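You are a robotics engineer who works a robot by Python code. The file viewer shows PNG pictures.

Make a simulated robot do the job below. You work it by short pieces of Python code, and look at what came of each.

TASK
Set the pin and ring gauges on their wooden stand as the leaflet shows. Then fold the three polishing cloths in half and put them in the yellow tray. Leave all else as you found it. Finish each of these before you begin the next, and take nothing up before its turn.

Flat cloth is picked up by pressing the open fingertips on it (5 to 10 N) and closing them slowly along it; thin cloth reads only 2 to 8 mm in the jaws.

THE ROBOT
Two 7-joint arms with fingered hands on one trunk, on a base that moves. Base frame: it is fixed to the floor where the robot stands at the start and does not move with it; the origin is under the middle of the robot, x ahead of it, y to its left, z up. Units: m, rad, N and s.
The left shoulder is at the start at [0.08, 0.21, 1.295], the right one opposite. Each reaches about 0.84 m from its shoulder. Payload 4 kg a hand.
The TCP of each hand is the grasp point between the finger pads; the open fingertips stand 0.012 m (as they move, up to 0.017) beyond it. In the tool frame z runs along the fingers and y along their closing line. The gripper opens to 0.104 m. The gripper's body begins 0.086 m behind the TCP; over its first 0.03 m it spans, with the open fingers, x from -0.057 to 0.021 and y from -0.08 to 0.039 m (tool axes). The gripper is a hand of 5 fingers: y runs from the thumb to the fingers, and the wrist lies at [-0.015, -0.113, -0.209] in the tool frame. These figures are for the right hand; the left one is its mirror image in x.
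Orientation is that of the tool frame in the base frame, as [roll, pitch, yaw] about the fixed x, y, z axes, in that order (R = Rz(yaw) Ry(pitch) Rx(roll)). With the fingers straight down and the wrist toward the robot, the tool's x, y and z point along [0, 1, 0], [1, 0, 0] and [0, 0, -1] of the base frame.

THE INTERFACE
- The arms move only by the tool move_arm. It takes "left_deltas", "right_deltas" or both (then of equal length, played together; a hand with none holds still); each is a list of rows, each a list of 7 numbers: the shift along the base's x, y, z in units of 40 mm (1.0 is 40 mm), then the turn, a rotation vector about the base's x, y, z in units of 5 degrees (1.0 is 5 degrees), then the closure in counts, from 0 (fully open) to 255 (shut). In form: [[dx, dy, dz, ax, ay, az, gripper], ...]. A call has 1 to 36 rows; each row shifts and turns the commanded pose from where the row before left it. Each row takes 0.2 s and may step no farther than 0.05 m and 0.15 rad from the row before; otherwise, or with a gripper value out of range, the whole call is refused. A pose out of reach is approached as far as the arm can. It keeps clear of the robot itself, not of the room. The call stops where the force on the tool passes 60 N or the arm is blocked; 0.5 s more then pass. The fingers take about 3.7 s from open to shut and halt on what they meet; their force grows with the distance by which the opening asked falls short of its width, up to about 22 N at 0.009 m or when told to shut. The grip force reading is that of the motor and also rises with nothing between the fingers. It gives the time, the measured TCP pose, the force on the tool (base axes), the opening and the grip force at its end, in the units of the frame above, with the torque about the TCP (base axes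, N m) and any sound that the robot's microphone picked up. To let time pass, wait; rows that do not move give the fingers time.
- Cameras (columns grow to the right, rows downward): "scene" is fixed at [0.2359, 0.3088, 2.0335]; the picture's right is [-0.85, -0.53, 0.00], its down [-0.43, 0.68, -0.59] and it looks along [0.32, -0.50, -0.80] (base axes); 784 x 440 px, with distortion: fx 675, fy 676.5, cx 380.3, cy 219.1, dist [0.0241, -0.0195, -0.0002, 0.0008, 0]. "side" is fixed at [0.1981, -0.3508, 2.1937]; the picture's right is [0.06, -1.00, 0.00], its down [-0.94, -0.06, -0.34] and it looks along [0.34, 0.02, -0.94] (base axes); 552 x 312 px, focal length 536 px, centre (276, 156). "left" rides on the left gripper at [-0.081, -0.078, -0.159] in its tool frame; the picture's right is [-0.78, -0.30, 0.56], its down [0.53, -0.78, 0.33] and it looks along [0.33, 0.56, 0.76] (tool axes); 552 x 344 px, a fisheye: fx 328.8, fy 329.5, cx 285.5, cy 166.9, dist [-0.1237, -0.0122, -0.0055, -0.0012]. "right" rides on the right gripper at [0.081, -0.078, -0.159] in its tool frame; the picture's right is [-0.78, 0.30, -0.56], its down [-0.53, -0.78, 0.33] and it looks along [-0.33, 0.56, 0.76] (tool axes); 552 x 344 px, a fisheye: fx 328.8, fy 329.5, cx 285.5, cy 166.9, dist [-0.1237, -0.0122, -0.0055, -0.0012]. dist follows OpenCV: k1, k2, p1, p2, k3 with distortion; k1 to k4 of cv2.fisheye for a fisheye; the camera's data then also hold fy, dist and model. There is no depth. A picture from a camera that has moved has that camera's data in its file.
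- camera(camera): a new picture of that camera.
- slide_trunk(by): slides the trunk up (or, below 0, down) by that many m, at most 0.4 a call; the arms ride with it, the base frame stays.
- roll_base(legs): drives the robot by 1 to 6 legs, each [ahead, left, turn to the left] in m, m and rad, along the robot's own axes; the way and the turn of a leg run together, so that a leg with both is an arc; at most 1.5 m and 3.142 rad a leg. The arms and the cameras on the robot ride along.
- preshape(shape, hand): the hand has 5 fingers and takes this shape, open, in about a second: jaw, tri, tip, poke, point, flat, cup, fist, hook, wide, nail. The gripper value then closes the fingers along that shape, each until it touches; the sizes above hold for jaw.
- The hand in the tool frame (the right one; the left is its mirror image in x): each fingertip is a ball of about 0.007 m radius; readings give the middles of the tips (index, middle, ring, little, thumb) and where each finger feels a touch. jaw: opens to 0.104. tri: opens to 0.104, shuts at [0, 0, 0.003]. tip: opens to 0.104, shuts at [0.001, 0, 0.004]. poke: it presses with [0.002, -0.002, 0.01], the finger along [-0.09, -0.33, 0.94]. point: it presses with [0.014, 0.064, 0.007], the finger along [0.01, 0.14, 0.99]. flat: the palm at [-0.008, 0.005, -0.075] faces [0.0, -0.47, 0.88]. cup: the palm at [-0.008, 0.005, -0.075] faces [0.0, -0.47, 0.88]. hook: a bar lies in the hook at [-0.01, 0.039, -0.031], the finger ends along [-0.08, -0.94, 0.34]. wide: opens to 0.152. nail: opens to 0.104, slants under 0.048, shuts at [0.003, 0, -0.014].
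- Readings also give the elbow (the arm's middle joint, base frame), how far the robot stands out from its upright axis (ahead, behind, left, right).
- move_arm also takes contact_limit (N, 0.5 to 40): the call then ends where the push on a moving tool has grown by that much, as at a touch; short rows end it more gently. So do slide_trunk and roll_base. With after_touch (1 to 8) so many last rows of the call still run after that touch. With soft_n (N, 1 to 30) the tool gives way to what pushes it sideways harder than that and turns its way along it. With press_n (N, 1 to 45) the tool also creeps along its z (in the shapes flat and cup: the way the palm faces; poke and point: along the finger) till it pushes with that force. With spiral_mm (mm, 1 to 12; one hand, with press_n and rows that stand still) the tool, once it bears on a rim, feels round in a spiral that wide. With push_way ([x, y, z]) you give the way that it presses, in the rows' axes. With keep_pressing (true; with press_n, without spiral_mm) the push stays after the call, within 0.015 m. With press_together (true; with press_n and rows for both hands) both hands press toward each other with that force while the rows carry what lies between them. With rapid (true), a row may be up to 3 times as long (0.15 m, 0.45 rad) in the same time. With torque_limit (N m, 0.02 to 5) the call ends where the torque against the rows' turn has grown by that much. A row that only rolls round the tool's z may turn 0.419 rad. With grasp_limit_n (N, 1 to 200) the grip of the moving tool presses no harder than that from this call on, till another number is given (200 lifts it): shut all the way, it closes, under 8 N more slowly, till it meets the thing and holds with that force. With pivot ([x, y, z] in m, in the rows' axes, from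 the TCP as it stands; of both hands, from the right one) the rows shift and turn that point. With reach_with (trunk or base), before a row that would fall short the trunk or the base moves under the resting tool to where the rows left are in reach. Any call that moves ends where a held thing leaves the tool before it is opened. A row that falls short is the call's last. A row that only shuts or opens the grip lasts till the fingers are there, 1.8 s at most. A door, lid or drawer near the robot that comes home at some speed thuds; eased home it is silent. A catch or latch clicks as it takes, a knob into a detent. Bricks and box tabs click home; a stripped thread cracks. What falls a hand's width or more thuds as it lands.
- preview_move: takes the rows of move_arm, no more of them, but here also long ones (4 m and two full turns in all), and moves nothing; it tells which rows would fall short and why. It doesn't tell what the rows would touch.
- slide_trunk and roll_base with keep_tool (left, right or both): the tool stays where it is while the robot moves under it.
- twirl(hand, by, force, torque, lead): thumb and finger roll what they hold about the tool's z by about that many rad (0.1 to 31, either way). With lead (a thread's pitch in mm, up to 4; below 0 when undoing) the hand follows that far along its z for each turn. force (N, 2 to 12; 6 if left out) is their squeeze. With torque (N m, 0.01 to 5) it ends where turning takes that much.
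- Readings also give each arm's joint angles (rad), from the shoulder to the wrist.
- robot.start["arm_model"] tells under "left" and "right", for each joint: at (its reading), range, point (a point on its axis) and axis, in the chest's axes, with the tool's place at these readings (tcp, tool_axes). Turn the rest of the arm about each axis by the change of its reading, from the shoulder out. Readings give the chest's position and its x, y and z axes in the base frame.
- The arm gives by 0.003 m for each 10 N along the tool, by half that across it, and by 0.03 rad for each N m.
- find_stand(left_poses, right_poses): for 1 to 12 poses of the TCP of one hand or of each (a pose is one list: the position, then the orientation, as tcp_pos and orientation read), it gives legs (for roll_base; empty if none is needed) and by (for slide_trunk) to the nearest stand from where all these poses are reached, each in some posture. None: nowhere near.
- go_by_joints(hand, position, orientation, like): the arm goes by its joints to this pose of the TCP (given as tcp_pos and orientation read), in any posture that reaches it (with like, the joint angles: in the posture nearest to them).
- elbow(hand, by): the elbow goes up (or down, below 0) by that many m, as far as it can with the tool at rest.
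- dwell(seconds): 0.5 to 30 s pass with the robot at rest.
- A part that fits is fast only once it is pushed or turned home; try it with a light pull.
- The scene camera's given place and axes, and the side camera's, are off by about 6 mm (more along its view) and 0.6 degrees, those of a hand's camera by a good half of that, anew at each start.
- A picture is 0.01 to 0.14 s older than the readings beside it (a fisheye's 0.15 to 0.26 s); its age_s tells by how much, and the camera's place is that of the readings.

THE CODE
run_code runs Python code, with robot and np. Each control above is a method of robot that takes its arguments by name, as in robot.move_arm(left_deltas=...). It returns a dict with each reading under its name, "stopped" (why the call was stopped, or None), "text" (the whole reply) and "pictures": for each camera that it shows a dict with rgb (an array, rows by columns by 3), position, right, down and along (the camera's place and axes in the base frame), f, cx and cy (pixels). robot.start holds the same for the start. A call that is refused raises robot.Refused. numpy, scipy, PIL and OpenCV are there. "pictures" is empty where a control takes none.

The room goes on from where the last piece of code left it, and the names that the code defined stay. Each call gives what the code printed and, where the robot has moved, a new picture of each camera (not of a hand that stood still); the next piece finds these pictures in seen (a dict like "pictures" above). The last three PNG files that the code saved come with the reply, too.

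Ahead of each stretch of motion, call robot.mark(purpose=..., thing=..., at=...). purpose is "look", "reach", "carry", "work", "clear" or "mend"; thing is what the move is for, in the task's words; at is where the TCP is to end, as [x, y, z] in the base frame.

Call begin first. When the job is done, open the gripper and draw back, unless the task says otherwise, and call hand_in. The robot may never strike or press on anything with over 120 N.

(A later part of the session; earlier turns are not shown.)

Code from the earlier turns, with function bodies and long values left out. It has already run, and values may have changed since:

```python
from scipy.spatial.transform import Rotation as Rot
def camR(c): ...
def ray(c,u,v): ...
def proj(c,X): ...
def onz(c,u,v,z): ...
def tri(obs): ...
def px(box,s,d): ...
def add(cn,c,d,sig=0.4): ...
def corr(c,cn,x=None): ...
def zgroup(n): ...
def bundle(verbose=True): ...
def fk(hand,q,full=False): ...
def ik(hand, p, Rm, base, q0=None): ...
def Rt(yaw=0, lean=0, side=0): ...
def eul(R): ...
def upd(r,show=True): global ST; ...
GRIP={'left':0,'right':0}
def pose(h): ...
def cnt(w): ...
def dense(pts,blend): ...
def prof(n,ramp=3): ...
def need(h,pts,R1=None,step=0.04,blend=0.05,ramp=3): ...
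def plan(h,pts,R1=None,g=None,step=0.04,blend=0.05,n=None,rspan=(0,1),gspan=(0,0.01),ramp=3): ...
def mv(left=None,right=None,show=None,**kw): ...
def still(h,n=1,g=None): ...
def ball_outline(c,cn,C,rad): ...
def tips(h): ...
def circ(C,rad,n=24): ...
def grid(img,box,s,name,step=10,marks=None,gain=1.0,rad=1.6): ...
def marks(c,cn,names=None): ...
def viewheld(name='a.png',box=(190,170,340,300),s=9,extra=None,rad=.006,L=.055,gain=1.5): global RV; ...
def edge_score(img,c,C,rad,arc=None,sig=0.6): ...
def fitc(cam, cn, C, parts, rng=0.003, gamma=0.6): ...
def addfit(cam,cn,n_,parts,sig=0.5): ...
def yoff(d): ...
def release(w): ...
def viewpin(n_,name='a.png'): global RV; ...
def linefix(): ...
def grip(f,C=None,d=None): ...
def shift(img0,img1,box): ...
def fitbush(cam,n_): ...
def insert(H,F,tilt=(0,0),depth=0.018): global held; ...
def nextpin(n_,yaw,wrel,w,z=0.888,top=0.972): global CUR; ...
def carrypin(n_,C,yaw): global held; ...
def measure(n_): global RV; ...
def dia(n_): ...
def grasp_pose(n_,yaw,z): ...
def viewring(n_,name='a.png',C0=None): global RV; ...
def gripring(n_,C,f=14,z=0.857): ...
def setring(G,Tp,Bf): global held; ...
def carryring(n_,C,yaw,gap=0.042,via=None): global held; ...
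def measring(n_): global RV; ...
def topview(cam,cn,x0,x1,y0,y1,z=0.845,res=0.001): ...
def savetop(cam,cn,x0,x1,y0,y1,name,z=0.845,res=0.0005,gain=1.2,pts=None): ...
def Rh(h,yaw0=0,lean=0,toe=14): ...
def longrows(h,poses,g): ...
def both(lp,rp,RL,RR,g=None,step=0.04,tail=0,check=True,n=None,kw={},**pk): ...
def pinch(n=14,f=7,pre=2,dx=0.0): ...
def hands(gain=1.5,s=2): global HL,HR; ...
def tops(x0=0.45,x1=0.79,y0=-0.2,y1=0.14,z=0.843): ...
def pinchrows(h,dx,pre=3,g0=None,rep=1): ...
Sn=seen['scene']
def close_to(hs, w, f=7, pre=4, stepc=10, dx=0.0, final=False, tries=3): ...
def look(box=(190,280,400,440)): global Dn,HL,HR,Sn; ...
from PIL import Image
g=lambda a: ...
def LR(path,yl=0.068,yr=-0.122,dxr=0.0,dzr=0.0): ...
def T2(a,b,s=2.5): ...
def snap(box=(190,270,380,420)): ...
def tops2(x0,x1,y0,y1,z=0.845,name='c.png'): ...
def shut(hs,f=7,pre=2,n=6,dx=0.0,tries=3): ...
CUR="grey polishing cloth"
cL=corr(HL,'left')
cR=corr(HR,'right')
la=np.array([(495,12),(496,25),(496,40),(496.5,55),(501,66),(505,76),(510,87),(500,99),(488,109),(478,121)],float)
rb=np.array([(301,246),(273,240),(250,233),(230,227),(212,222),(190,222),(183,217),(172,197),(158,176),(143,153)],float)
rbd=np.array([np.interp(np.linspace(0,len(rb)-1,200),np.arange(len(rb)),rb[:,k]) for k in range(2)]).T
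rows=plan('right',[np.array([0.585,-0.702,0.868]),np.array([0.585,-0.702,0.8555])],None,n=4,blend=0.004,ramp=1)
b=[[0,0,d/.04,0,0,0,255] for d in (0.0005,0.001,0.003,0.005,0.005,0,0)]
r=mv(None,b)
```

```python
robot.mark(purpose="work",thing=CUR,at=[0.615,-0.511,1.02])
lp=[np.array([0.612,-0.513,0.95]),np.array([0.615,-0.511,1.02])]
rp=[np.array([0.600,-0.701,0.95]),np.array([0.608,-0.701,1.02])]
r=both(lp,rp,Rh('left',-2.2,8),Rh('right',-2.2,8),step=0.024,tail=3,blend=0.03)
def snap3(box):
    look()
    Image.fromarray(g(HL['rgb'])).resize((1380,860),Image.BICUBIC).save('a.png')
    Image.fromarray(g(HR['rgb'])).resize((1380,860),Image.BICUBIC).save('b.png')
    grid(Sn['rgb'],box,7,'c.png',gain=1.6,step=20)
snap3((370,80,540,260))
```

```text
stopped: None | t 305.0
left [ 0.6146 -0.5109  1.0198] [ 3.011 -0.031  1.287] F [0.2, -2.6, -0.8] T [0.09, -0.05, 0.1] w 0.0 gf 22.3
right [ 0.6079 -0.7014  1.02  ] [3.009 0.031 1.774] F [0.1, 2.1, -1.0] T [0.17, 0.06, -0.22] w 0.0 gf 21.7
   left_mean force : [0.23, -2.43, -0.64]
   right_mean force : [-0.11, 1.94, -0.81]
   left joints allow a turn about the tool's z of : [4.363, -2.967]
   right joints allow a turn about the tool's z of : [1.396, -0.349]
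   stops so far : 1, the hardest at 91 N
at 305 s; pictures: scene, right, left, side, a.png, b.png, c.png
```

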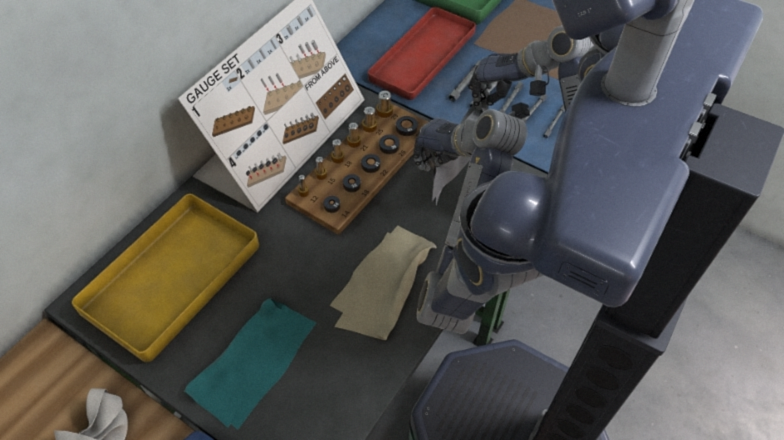

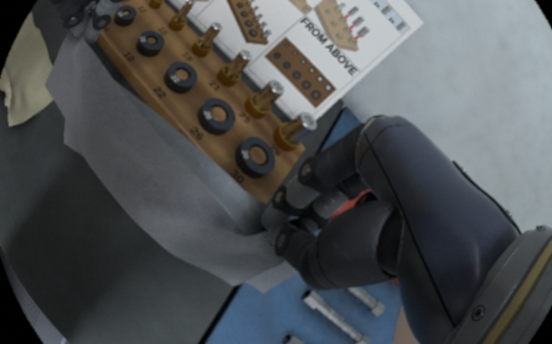

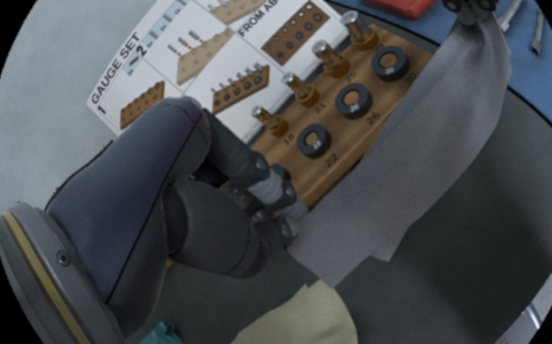

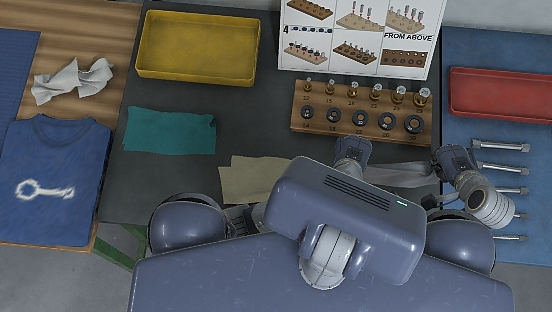

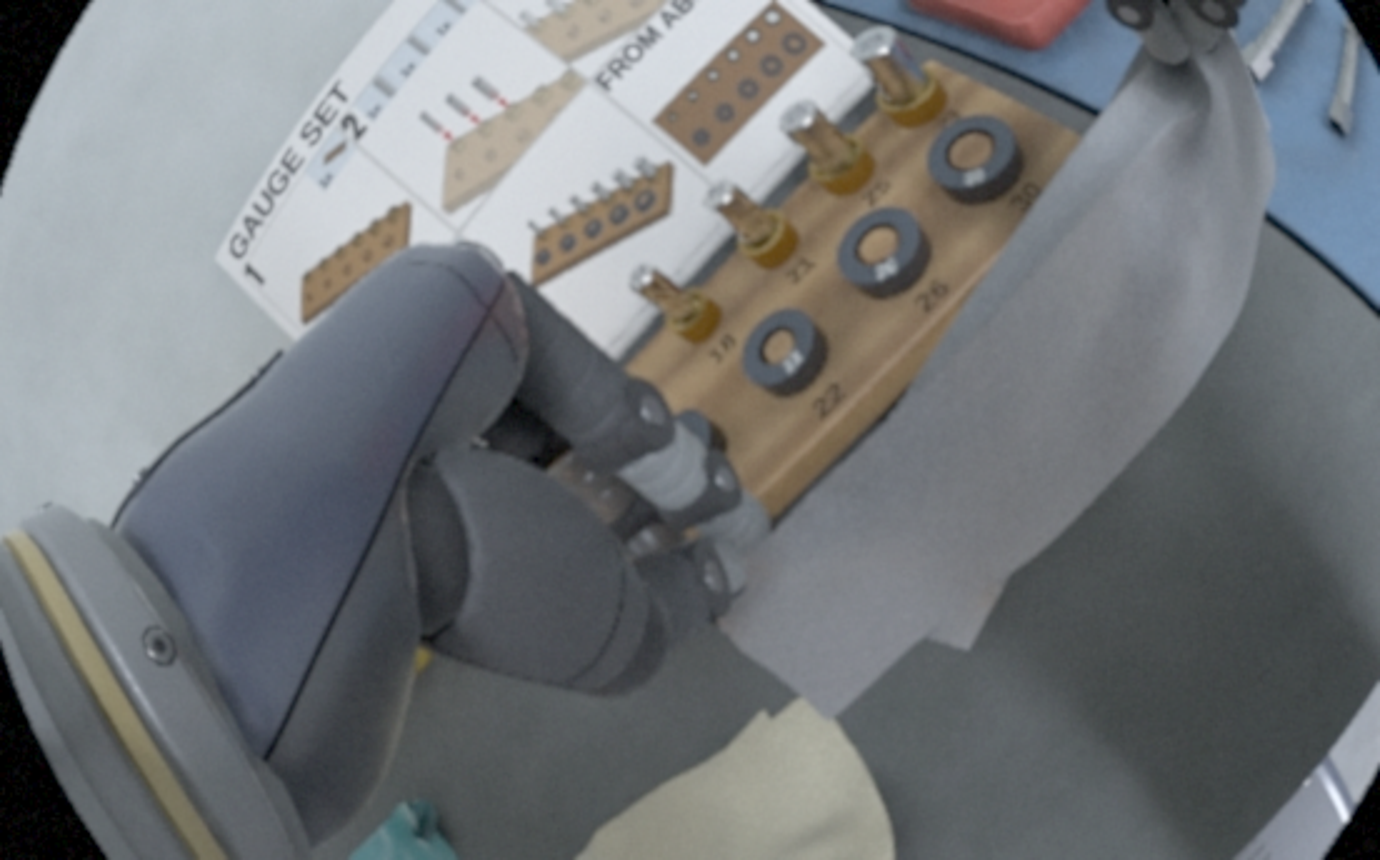

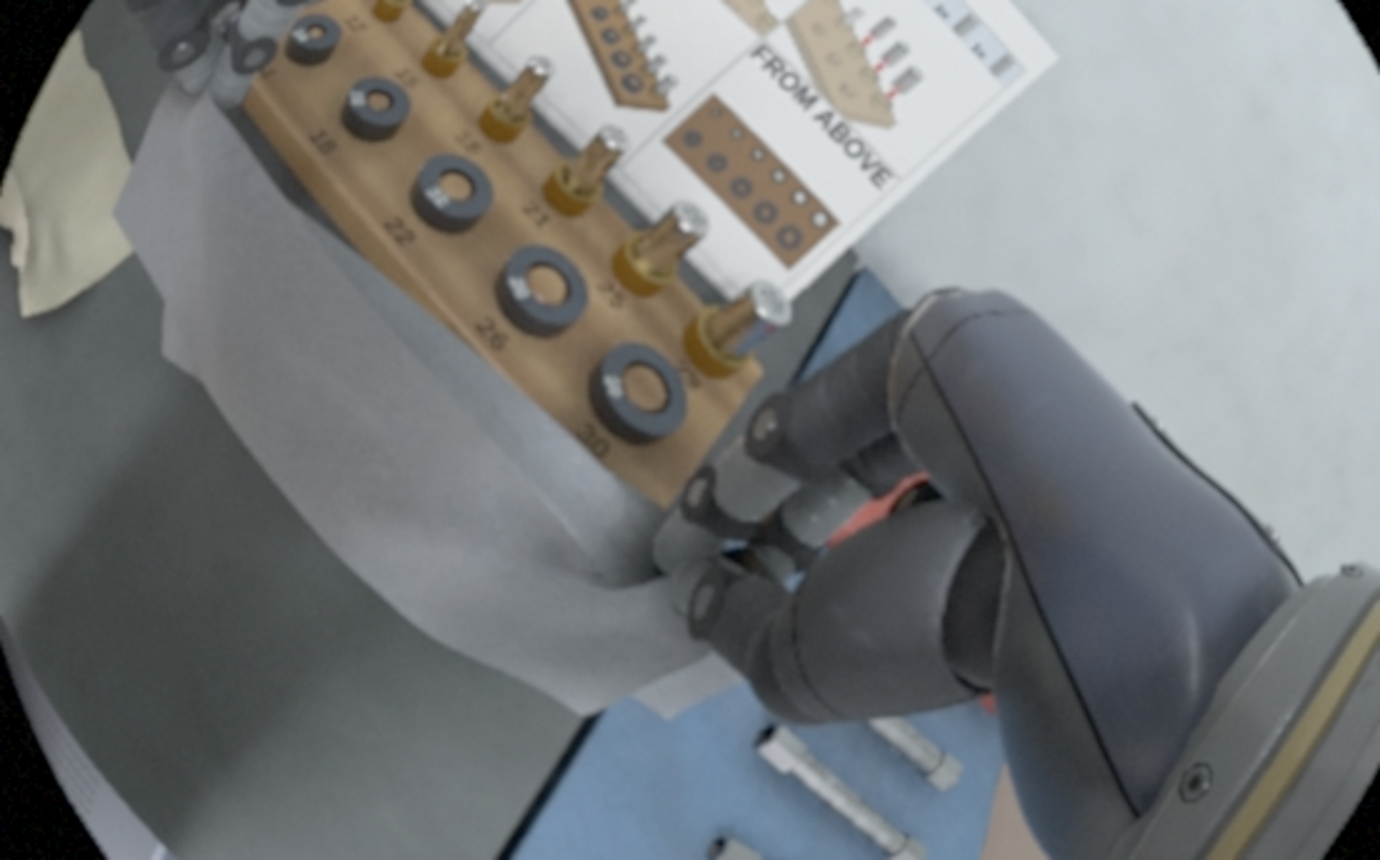

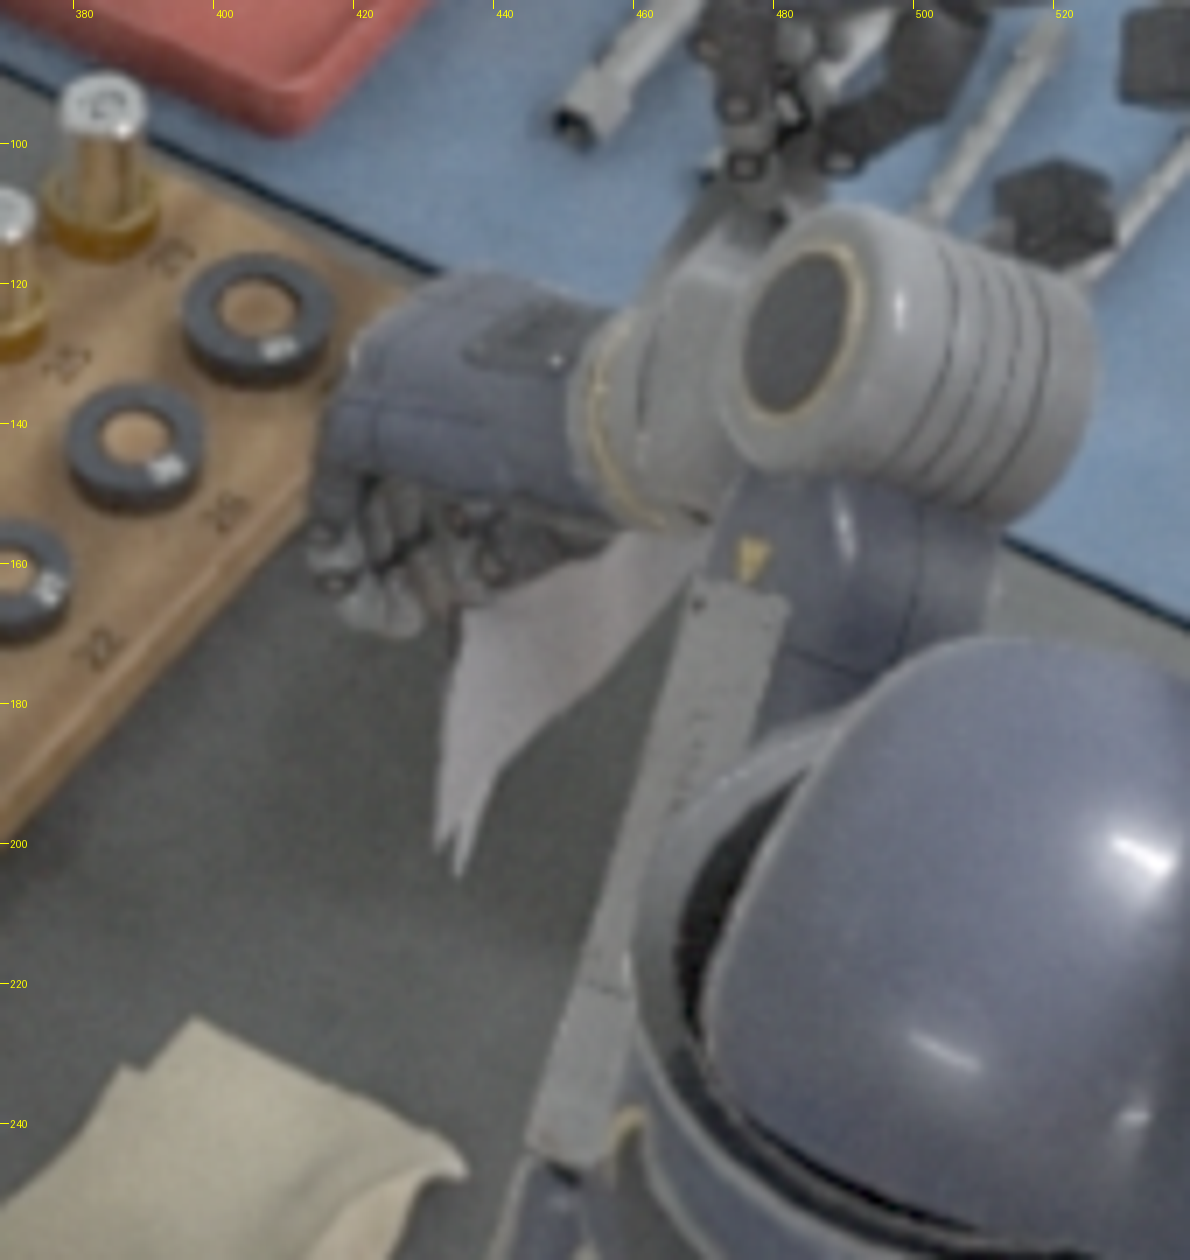

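```python
for n,a,b in [('NL',(835,717),(114,213)),('FL',(970,650),(163,355)),('NR',(1272,192),(590,716)),('FR',(1268,140),(668,718))]:
    print(n,T2(a,b))
cS=corr(Sn,'scene')
for n,a,b in [('NL',(835,717),(114,213)),('FL',(970,650),(163,355))]:
    print(n,proj(cS,T2(a,b)[0]))
print(np.round(tips('left'),3),np.round(tips('right'),3))
grid(HL['rgb'],(330,190,460,310),9,'a.png',gain=2.0,step=10)
grid(HR['rgb'],(20,50,130,190),8,'b.png',gain=2.0,step=10)
grid(HL['rgb'],(430,0,552,170),7,'c.png',gain=2.0,step=10)
```

```text
NL (array([ 0.5985, -0.4797,  0.9384]), array([0.65, 0.55]))
FL (array([ 0.6108, -0.5148,  0.8686]), array([0.01, 0.02]))
NR (array([ 0.6166, -0.7413,  0.8967]), array([0.01, 0.01]))
FR (array([ 0.6365, -0.7728,  0.8926]), array([2.42, 2.61]))
NL [[433.2461 199.6648]]
FL [[434.1849 206.324 ]]
[[ 0.616 -0.518  1.016]
 [ 0.621 -0.5    1.017]
 [ 0.622 -0.484  1.02 ]
 [ 0.627 -0.471  1.034]
 [ 0.611 -0.508  1.02 ]] [[ 0.614 -0.693  1.016]
 [ 0.616 -0.712  1.018]
 [ 0.613 -0.729  1.021]
 [ 0.617 -0.742  1.033]
 [ 0.608 -0.701  1.02 ]]
at 305 s; pictures: a.png, b.png, c.png
```

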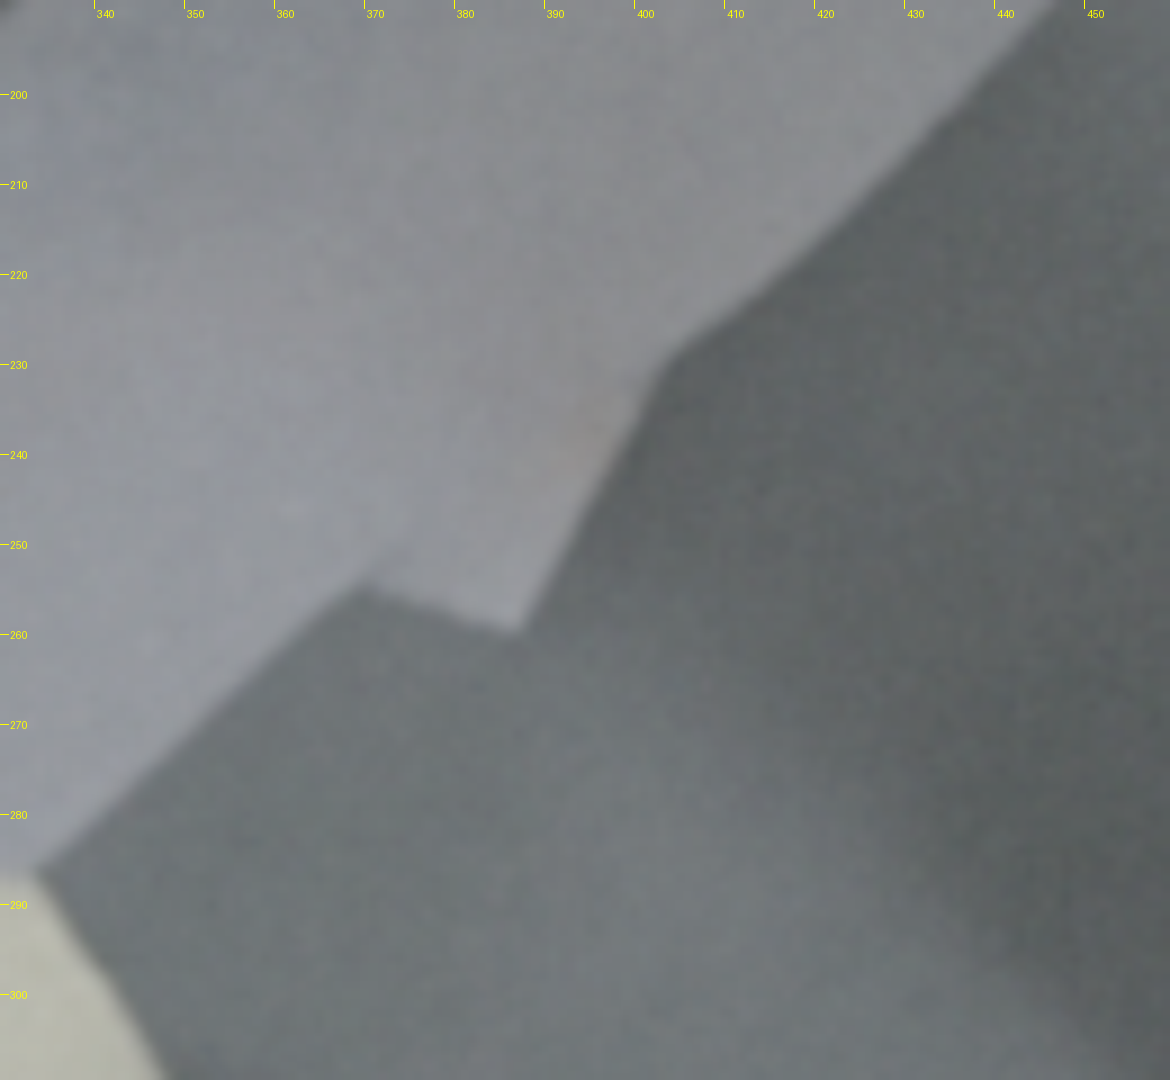

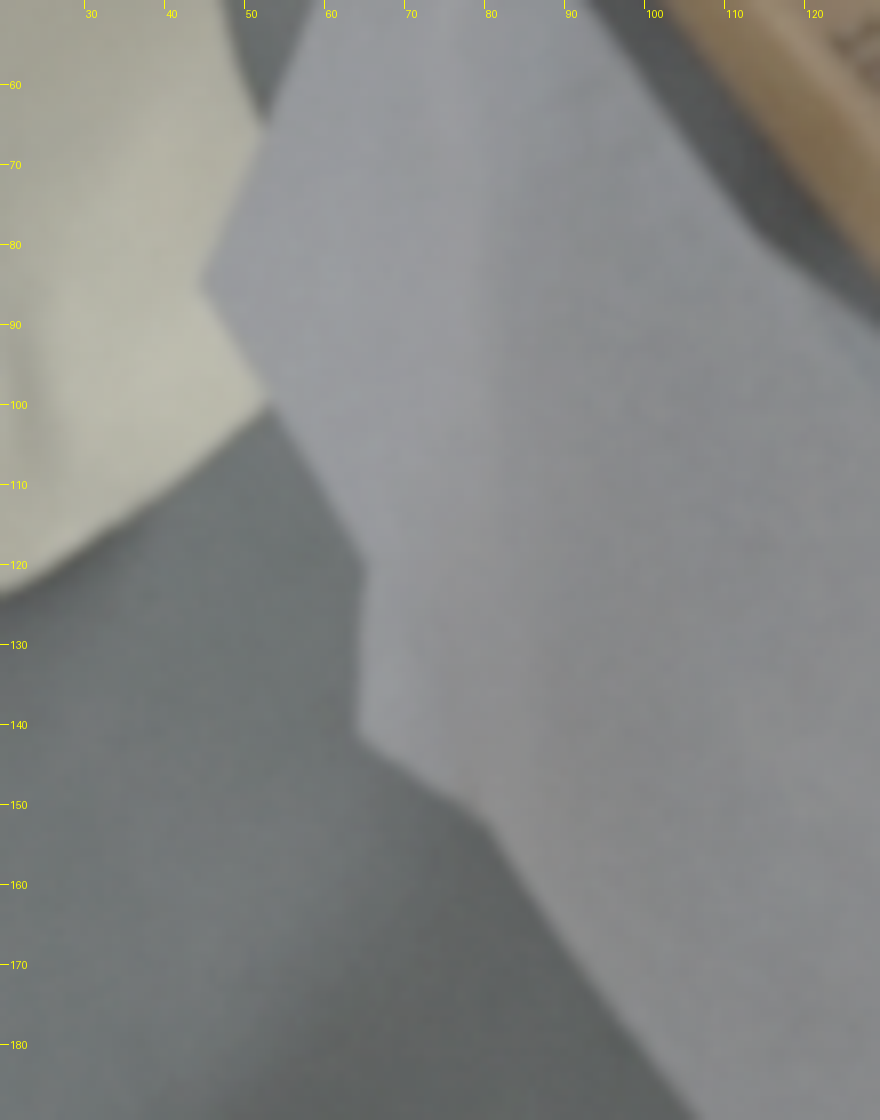

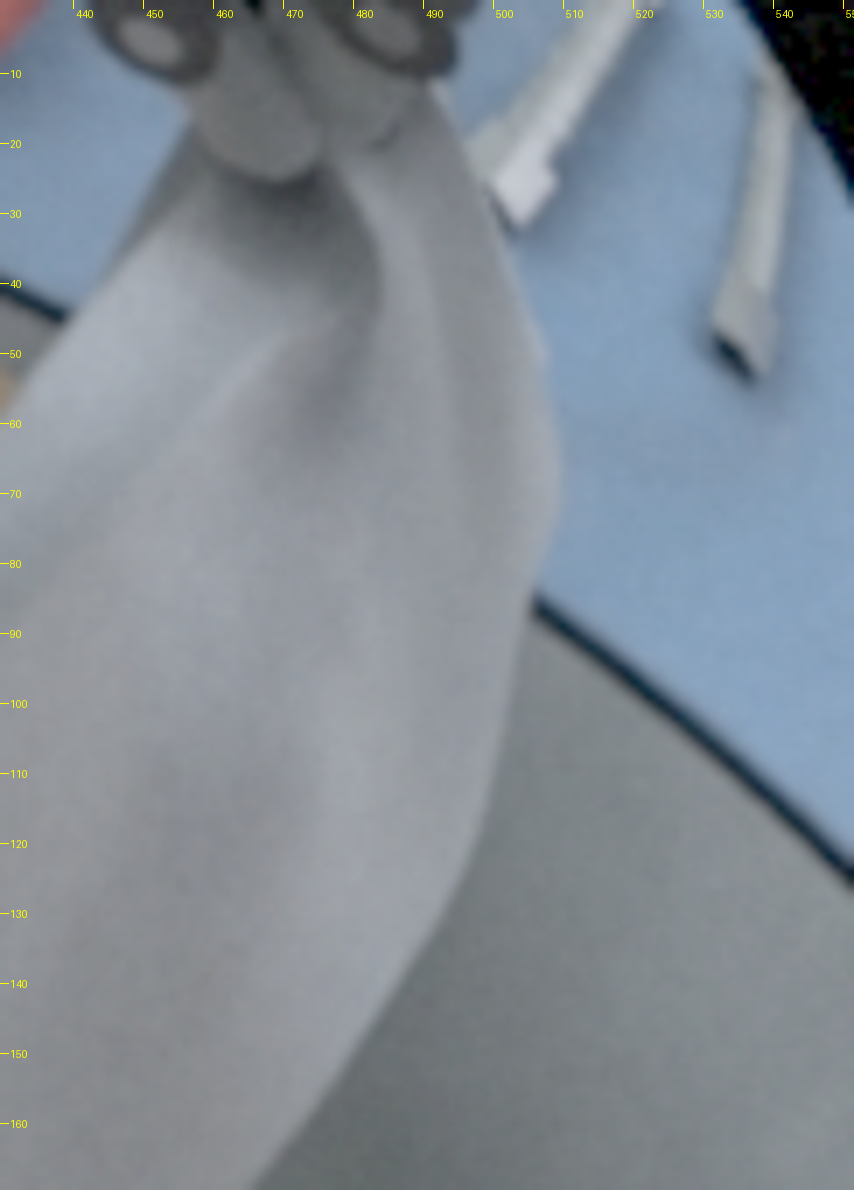

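```python
robot.mark(purpose="work",thing=CUR,at=[0.622,-0.511,0.945])
lp=[np.array([x,-0.511,z]) for x,z in [(0.553,1.018),(0.592,0.985),(0.622,0.945)]]
rp=[np.array([x,-0.699,z]) for x,z in [(0.547,0.992),(0.586,0.960),(0.622,0.935)]]
r=both(lp,rp,Rh('left',-2.2,2),Rh('right',-2.2,2),step=0.016,tail=3,blend=0.02)
snap((370,100,540,270)); tops2(0.48,0.77,-0.79,-0.44,z=0.843)
```

```text
stopped: None | t 308.6
left [ 0.6222 -0.5106  0.9444] [ 3.108 -0.009  1.29 ] F [-0.1, -1.8, 1.1] T [0.08, 0.2, 0.12] w 0.0 gf 22.4
right [ 0.6224 -0.6984  0.9347] [3.108 0.009 1.778] F [1.6, 0.4, 0.3] T [0.2, 0.23, 0.07] w 0.0 gf 21.7
   left_mean force : [-0.03, -1.93, 1.04]
   right_mean force : [1.61, 0.43, 0.65]
   left joints allow a turn about the tool's z of : [4.189, -0.698]
   right joints allow a turn about the tool's z of : [1.745, -0.698]
   stops so far : 1, the hardest at 91 N
at 309 s; pictures: scene, right, left, side, a.png, b.png, c.png
```

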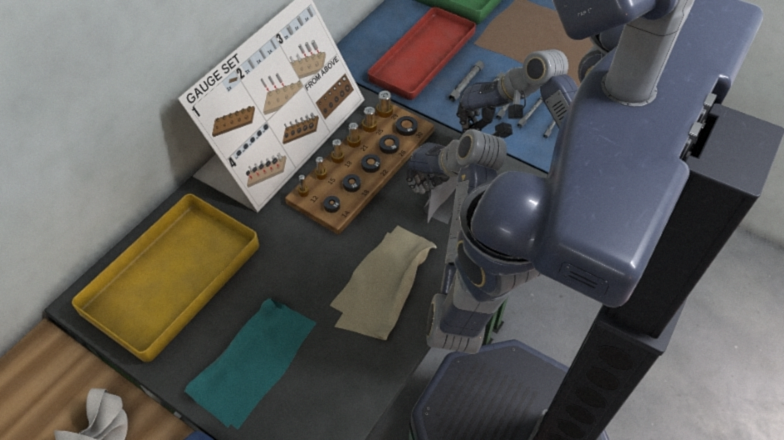

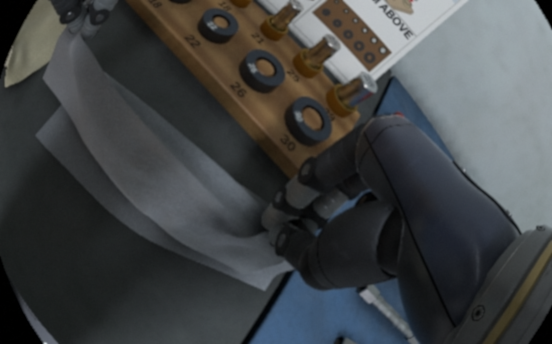

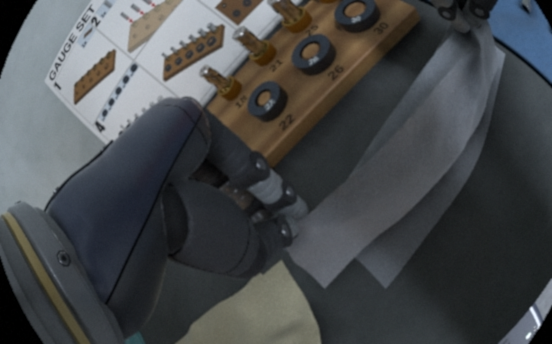

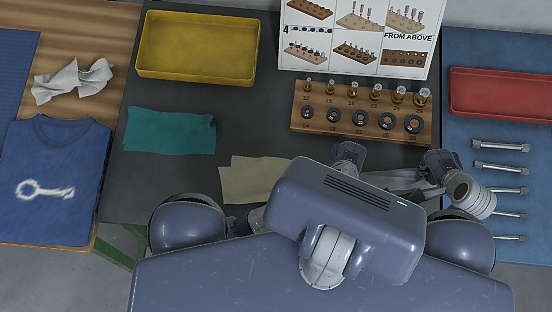

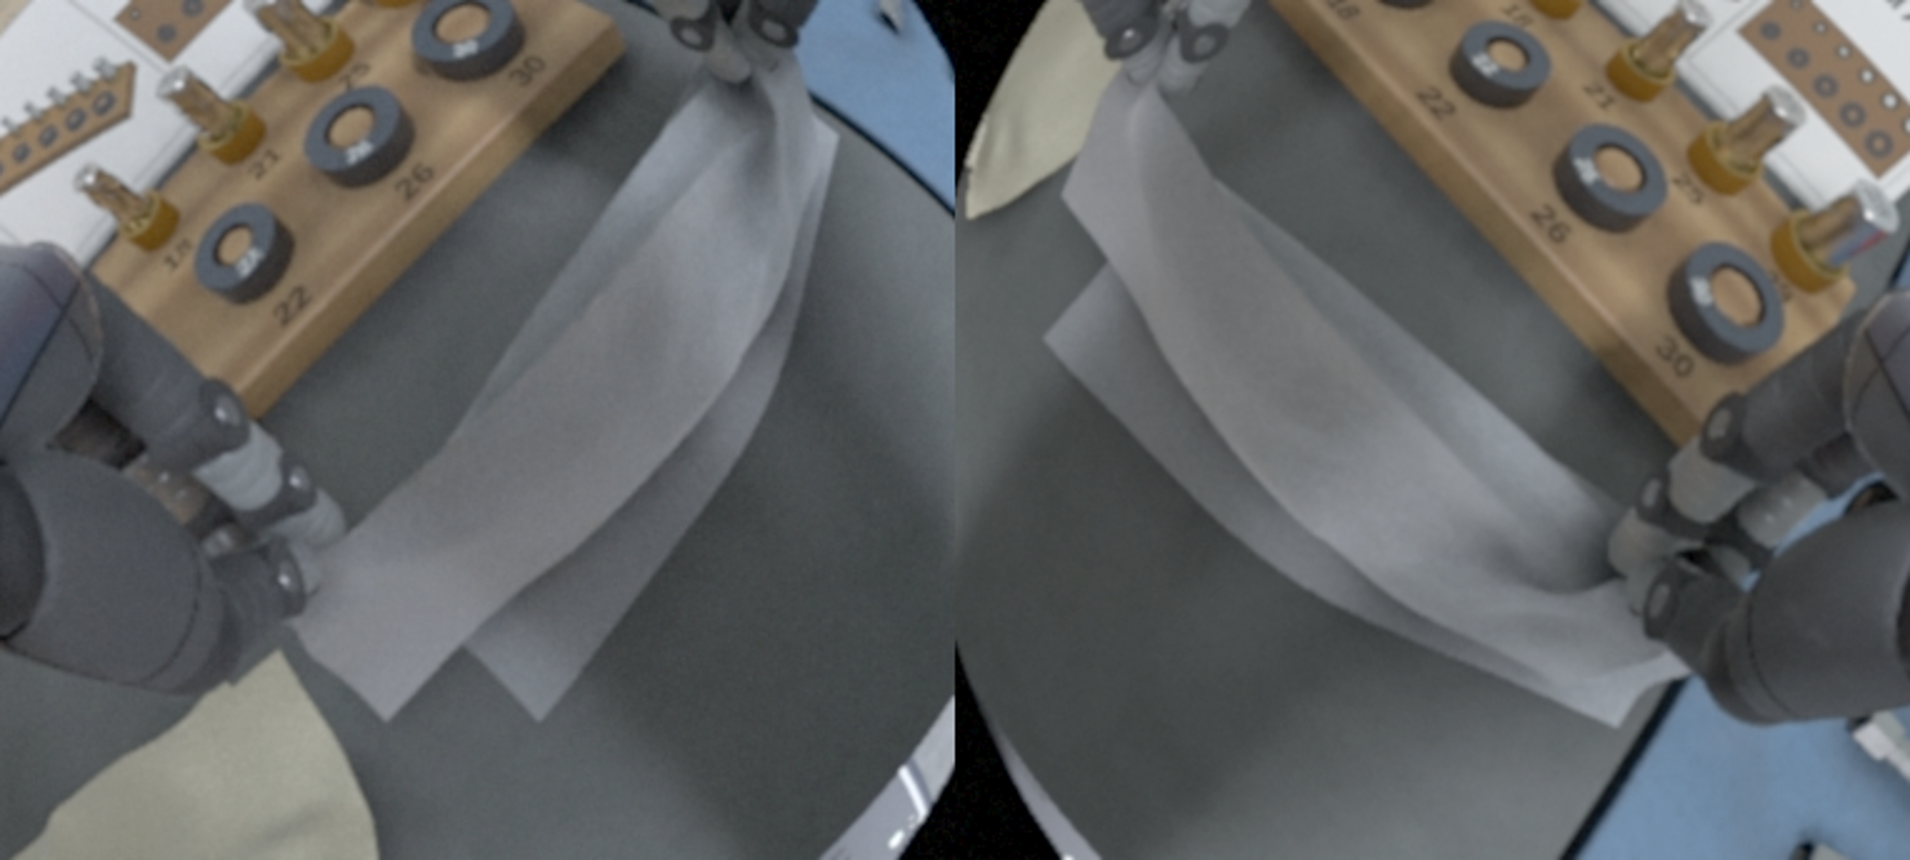

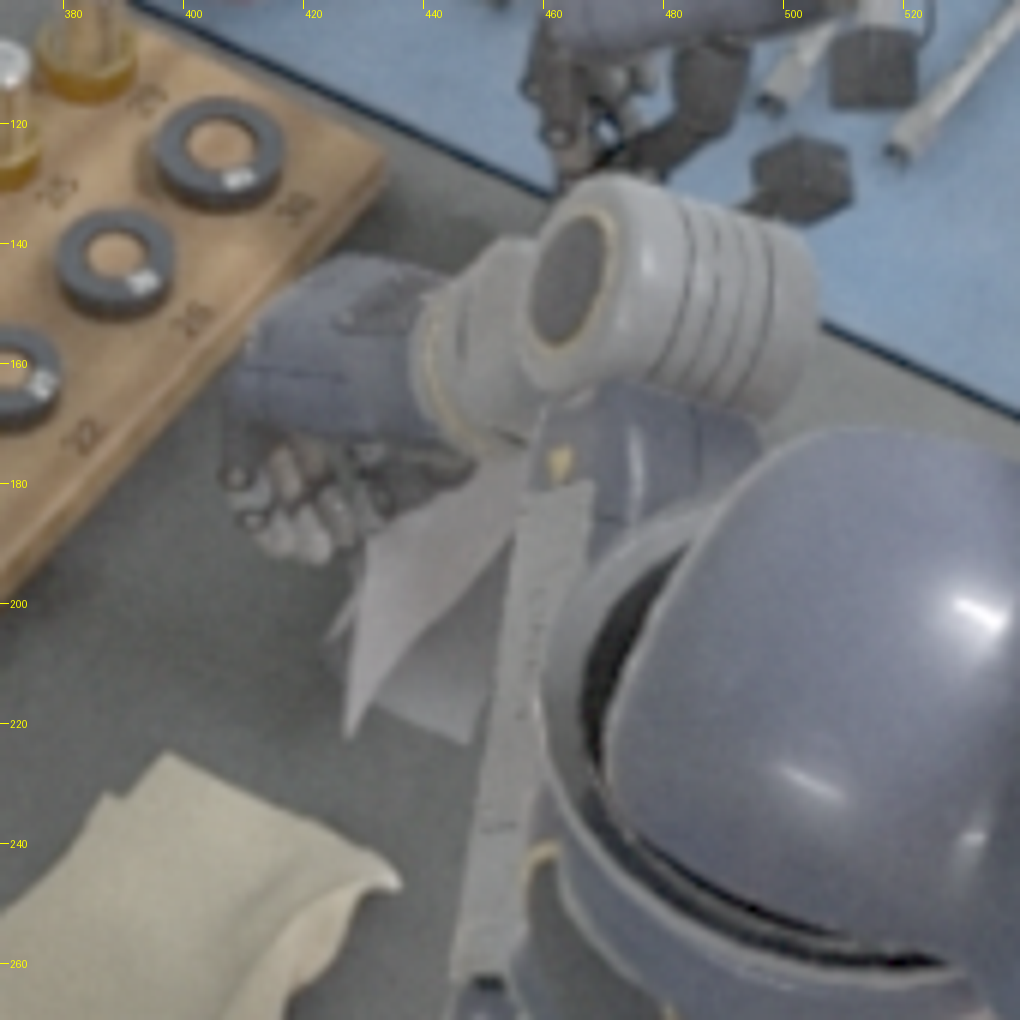

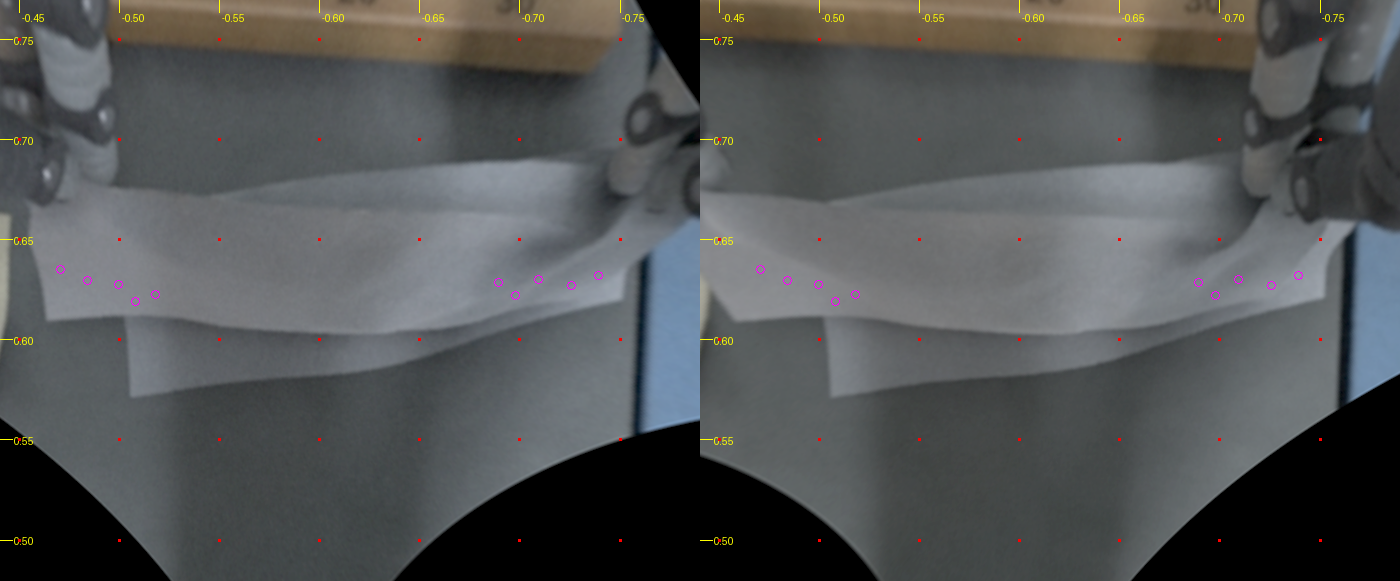

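```python
robot.mark(purpose="work",thing=CUR,at=[0.642,-0.524,0.867])
lp=[np.array(p) for p in [(0.576,-0.532,0.943),(0.578,-0.533,0.924),(0.61,-0.528,0.895),(0.642,-0.524,0.867)]]
rp=[np.array(p) for p in [(0.611,-0.714,0.957),(0.614,-0.715,0.949),(0.66,-0.709,0.915),(0.703,-0.703,0.886)]]
def sync(lp,rp,RL,RR,step=0.014,tail=2,g=None,sm=1,kw={}):
    # both hands pass their waypoints at the same times
    pl,R0l=pose('left'); pr,R0r=pose('right')
    A=np.array([pl]+lp); B=np.array([pr]+rp)
    d=np.maximum(np.linalg.norm(np.diff(A,axis=0),axis=1),np.linalg.norm(np.diff(B,axis=0),axis=1)); s=np.r_[0,np.cumsum(d)]
    n=int(np.ceil(s[-1]/step))+2; u=prof(n,2)
    out=[]
    for h,W,R0,R1 in (('left',A,R0l,RL),('right',B,R0r,RR)):
        P=np.array([np.interp(u*s[-1],s,W[:,k]) for k in range(3)]).T
        for _ in range(sm):
            Q=np.r_[[W[0]],P]; P[:-1]=0.25*Q[:-2]+0.5*Q[1:-1]+0.25*Q[2:]
        rv=np.zeros(3) if R1 is None else Rot.from_matrix(R1@R0.T).as_rotvec()
        gg=GRIP[h] if g is None else g
        rows=np.c_[np.diff(np.r_[[W[0]],P],axis=0)/0.04,np.outer(np.diff(np.r_[0,u]),rv)/np.radians(5),np.full(n,gg)].tolist()
        out.append(rows+still(h,tail,gg))
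    t=robot.preview_move(left_deltas=out[0],right_deltas=out[1])['text']
    if not t.startswith('every row'): print(t); return None
    return mv(out[0],out[1],**kw)
r=sync(lp,rp,Rh('left',7,1),Rh('right',5,1),step=0.012,tail=3)
snap((370,100,540,270)); tops2(0.48,0.77,-0.79,-0.44,z=0.845)
```

```text
stopped: None | t 312.9
left [ 0.6427 -0.5246  0.8679] [ 3.119 -0.005  1.447] F [-0.9, -3.3, 1.0] T [0.37, -0.08, 0.34] w 0.0 gf 21.7
right [ 0.7026 -0.7033  0.8858] [3.121 0.007 1.897] F [-1.1, 1.4, 0.7] T [0.12, 0.08, -0.04] w 0.0 gf 21.7
   left_mean force : [-0.79, -3.39, 0.99]
   right_mean force : [-1.21, 1.68, 0.39]
   left joints allow a turn about the tool's z of : [4.014, -2.269]
   right joints allow a turn about the tool's z of : [2.443, -3.142]
   stops so far : 1, the hardest at 91 N
at 313 s; pictures: scene, right, left, side, a.png, b.png, c.png
```

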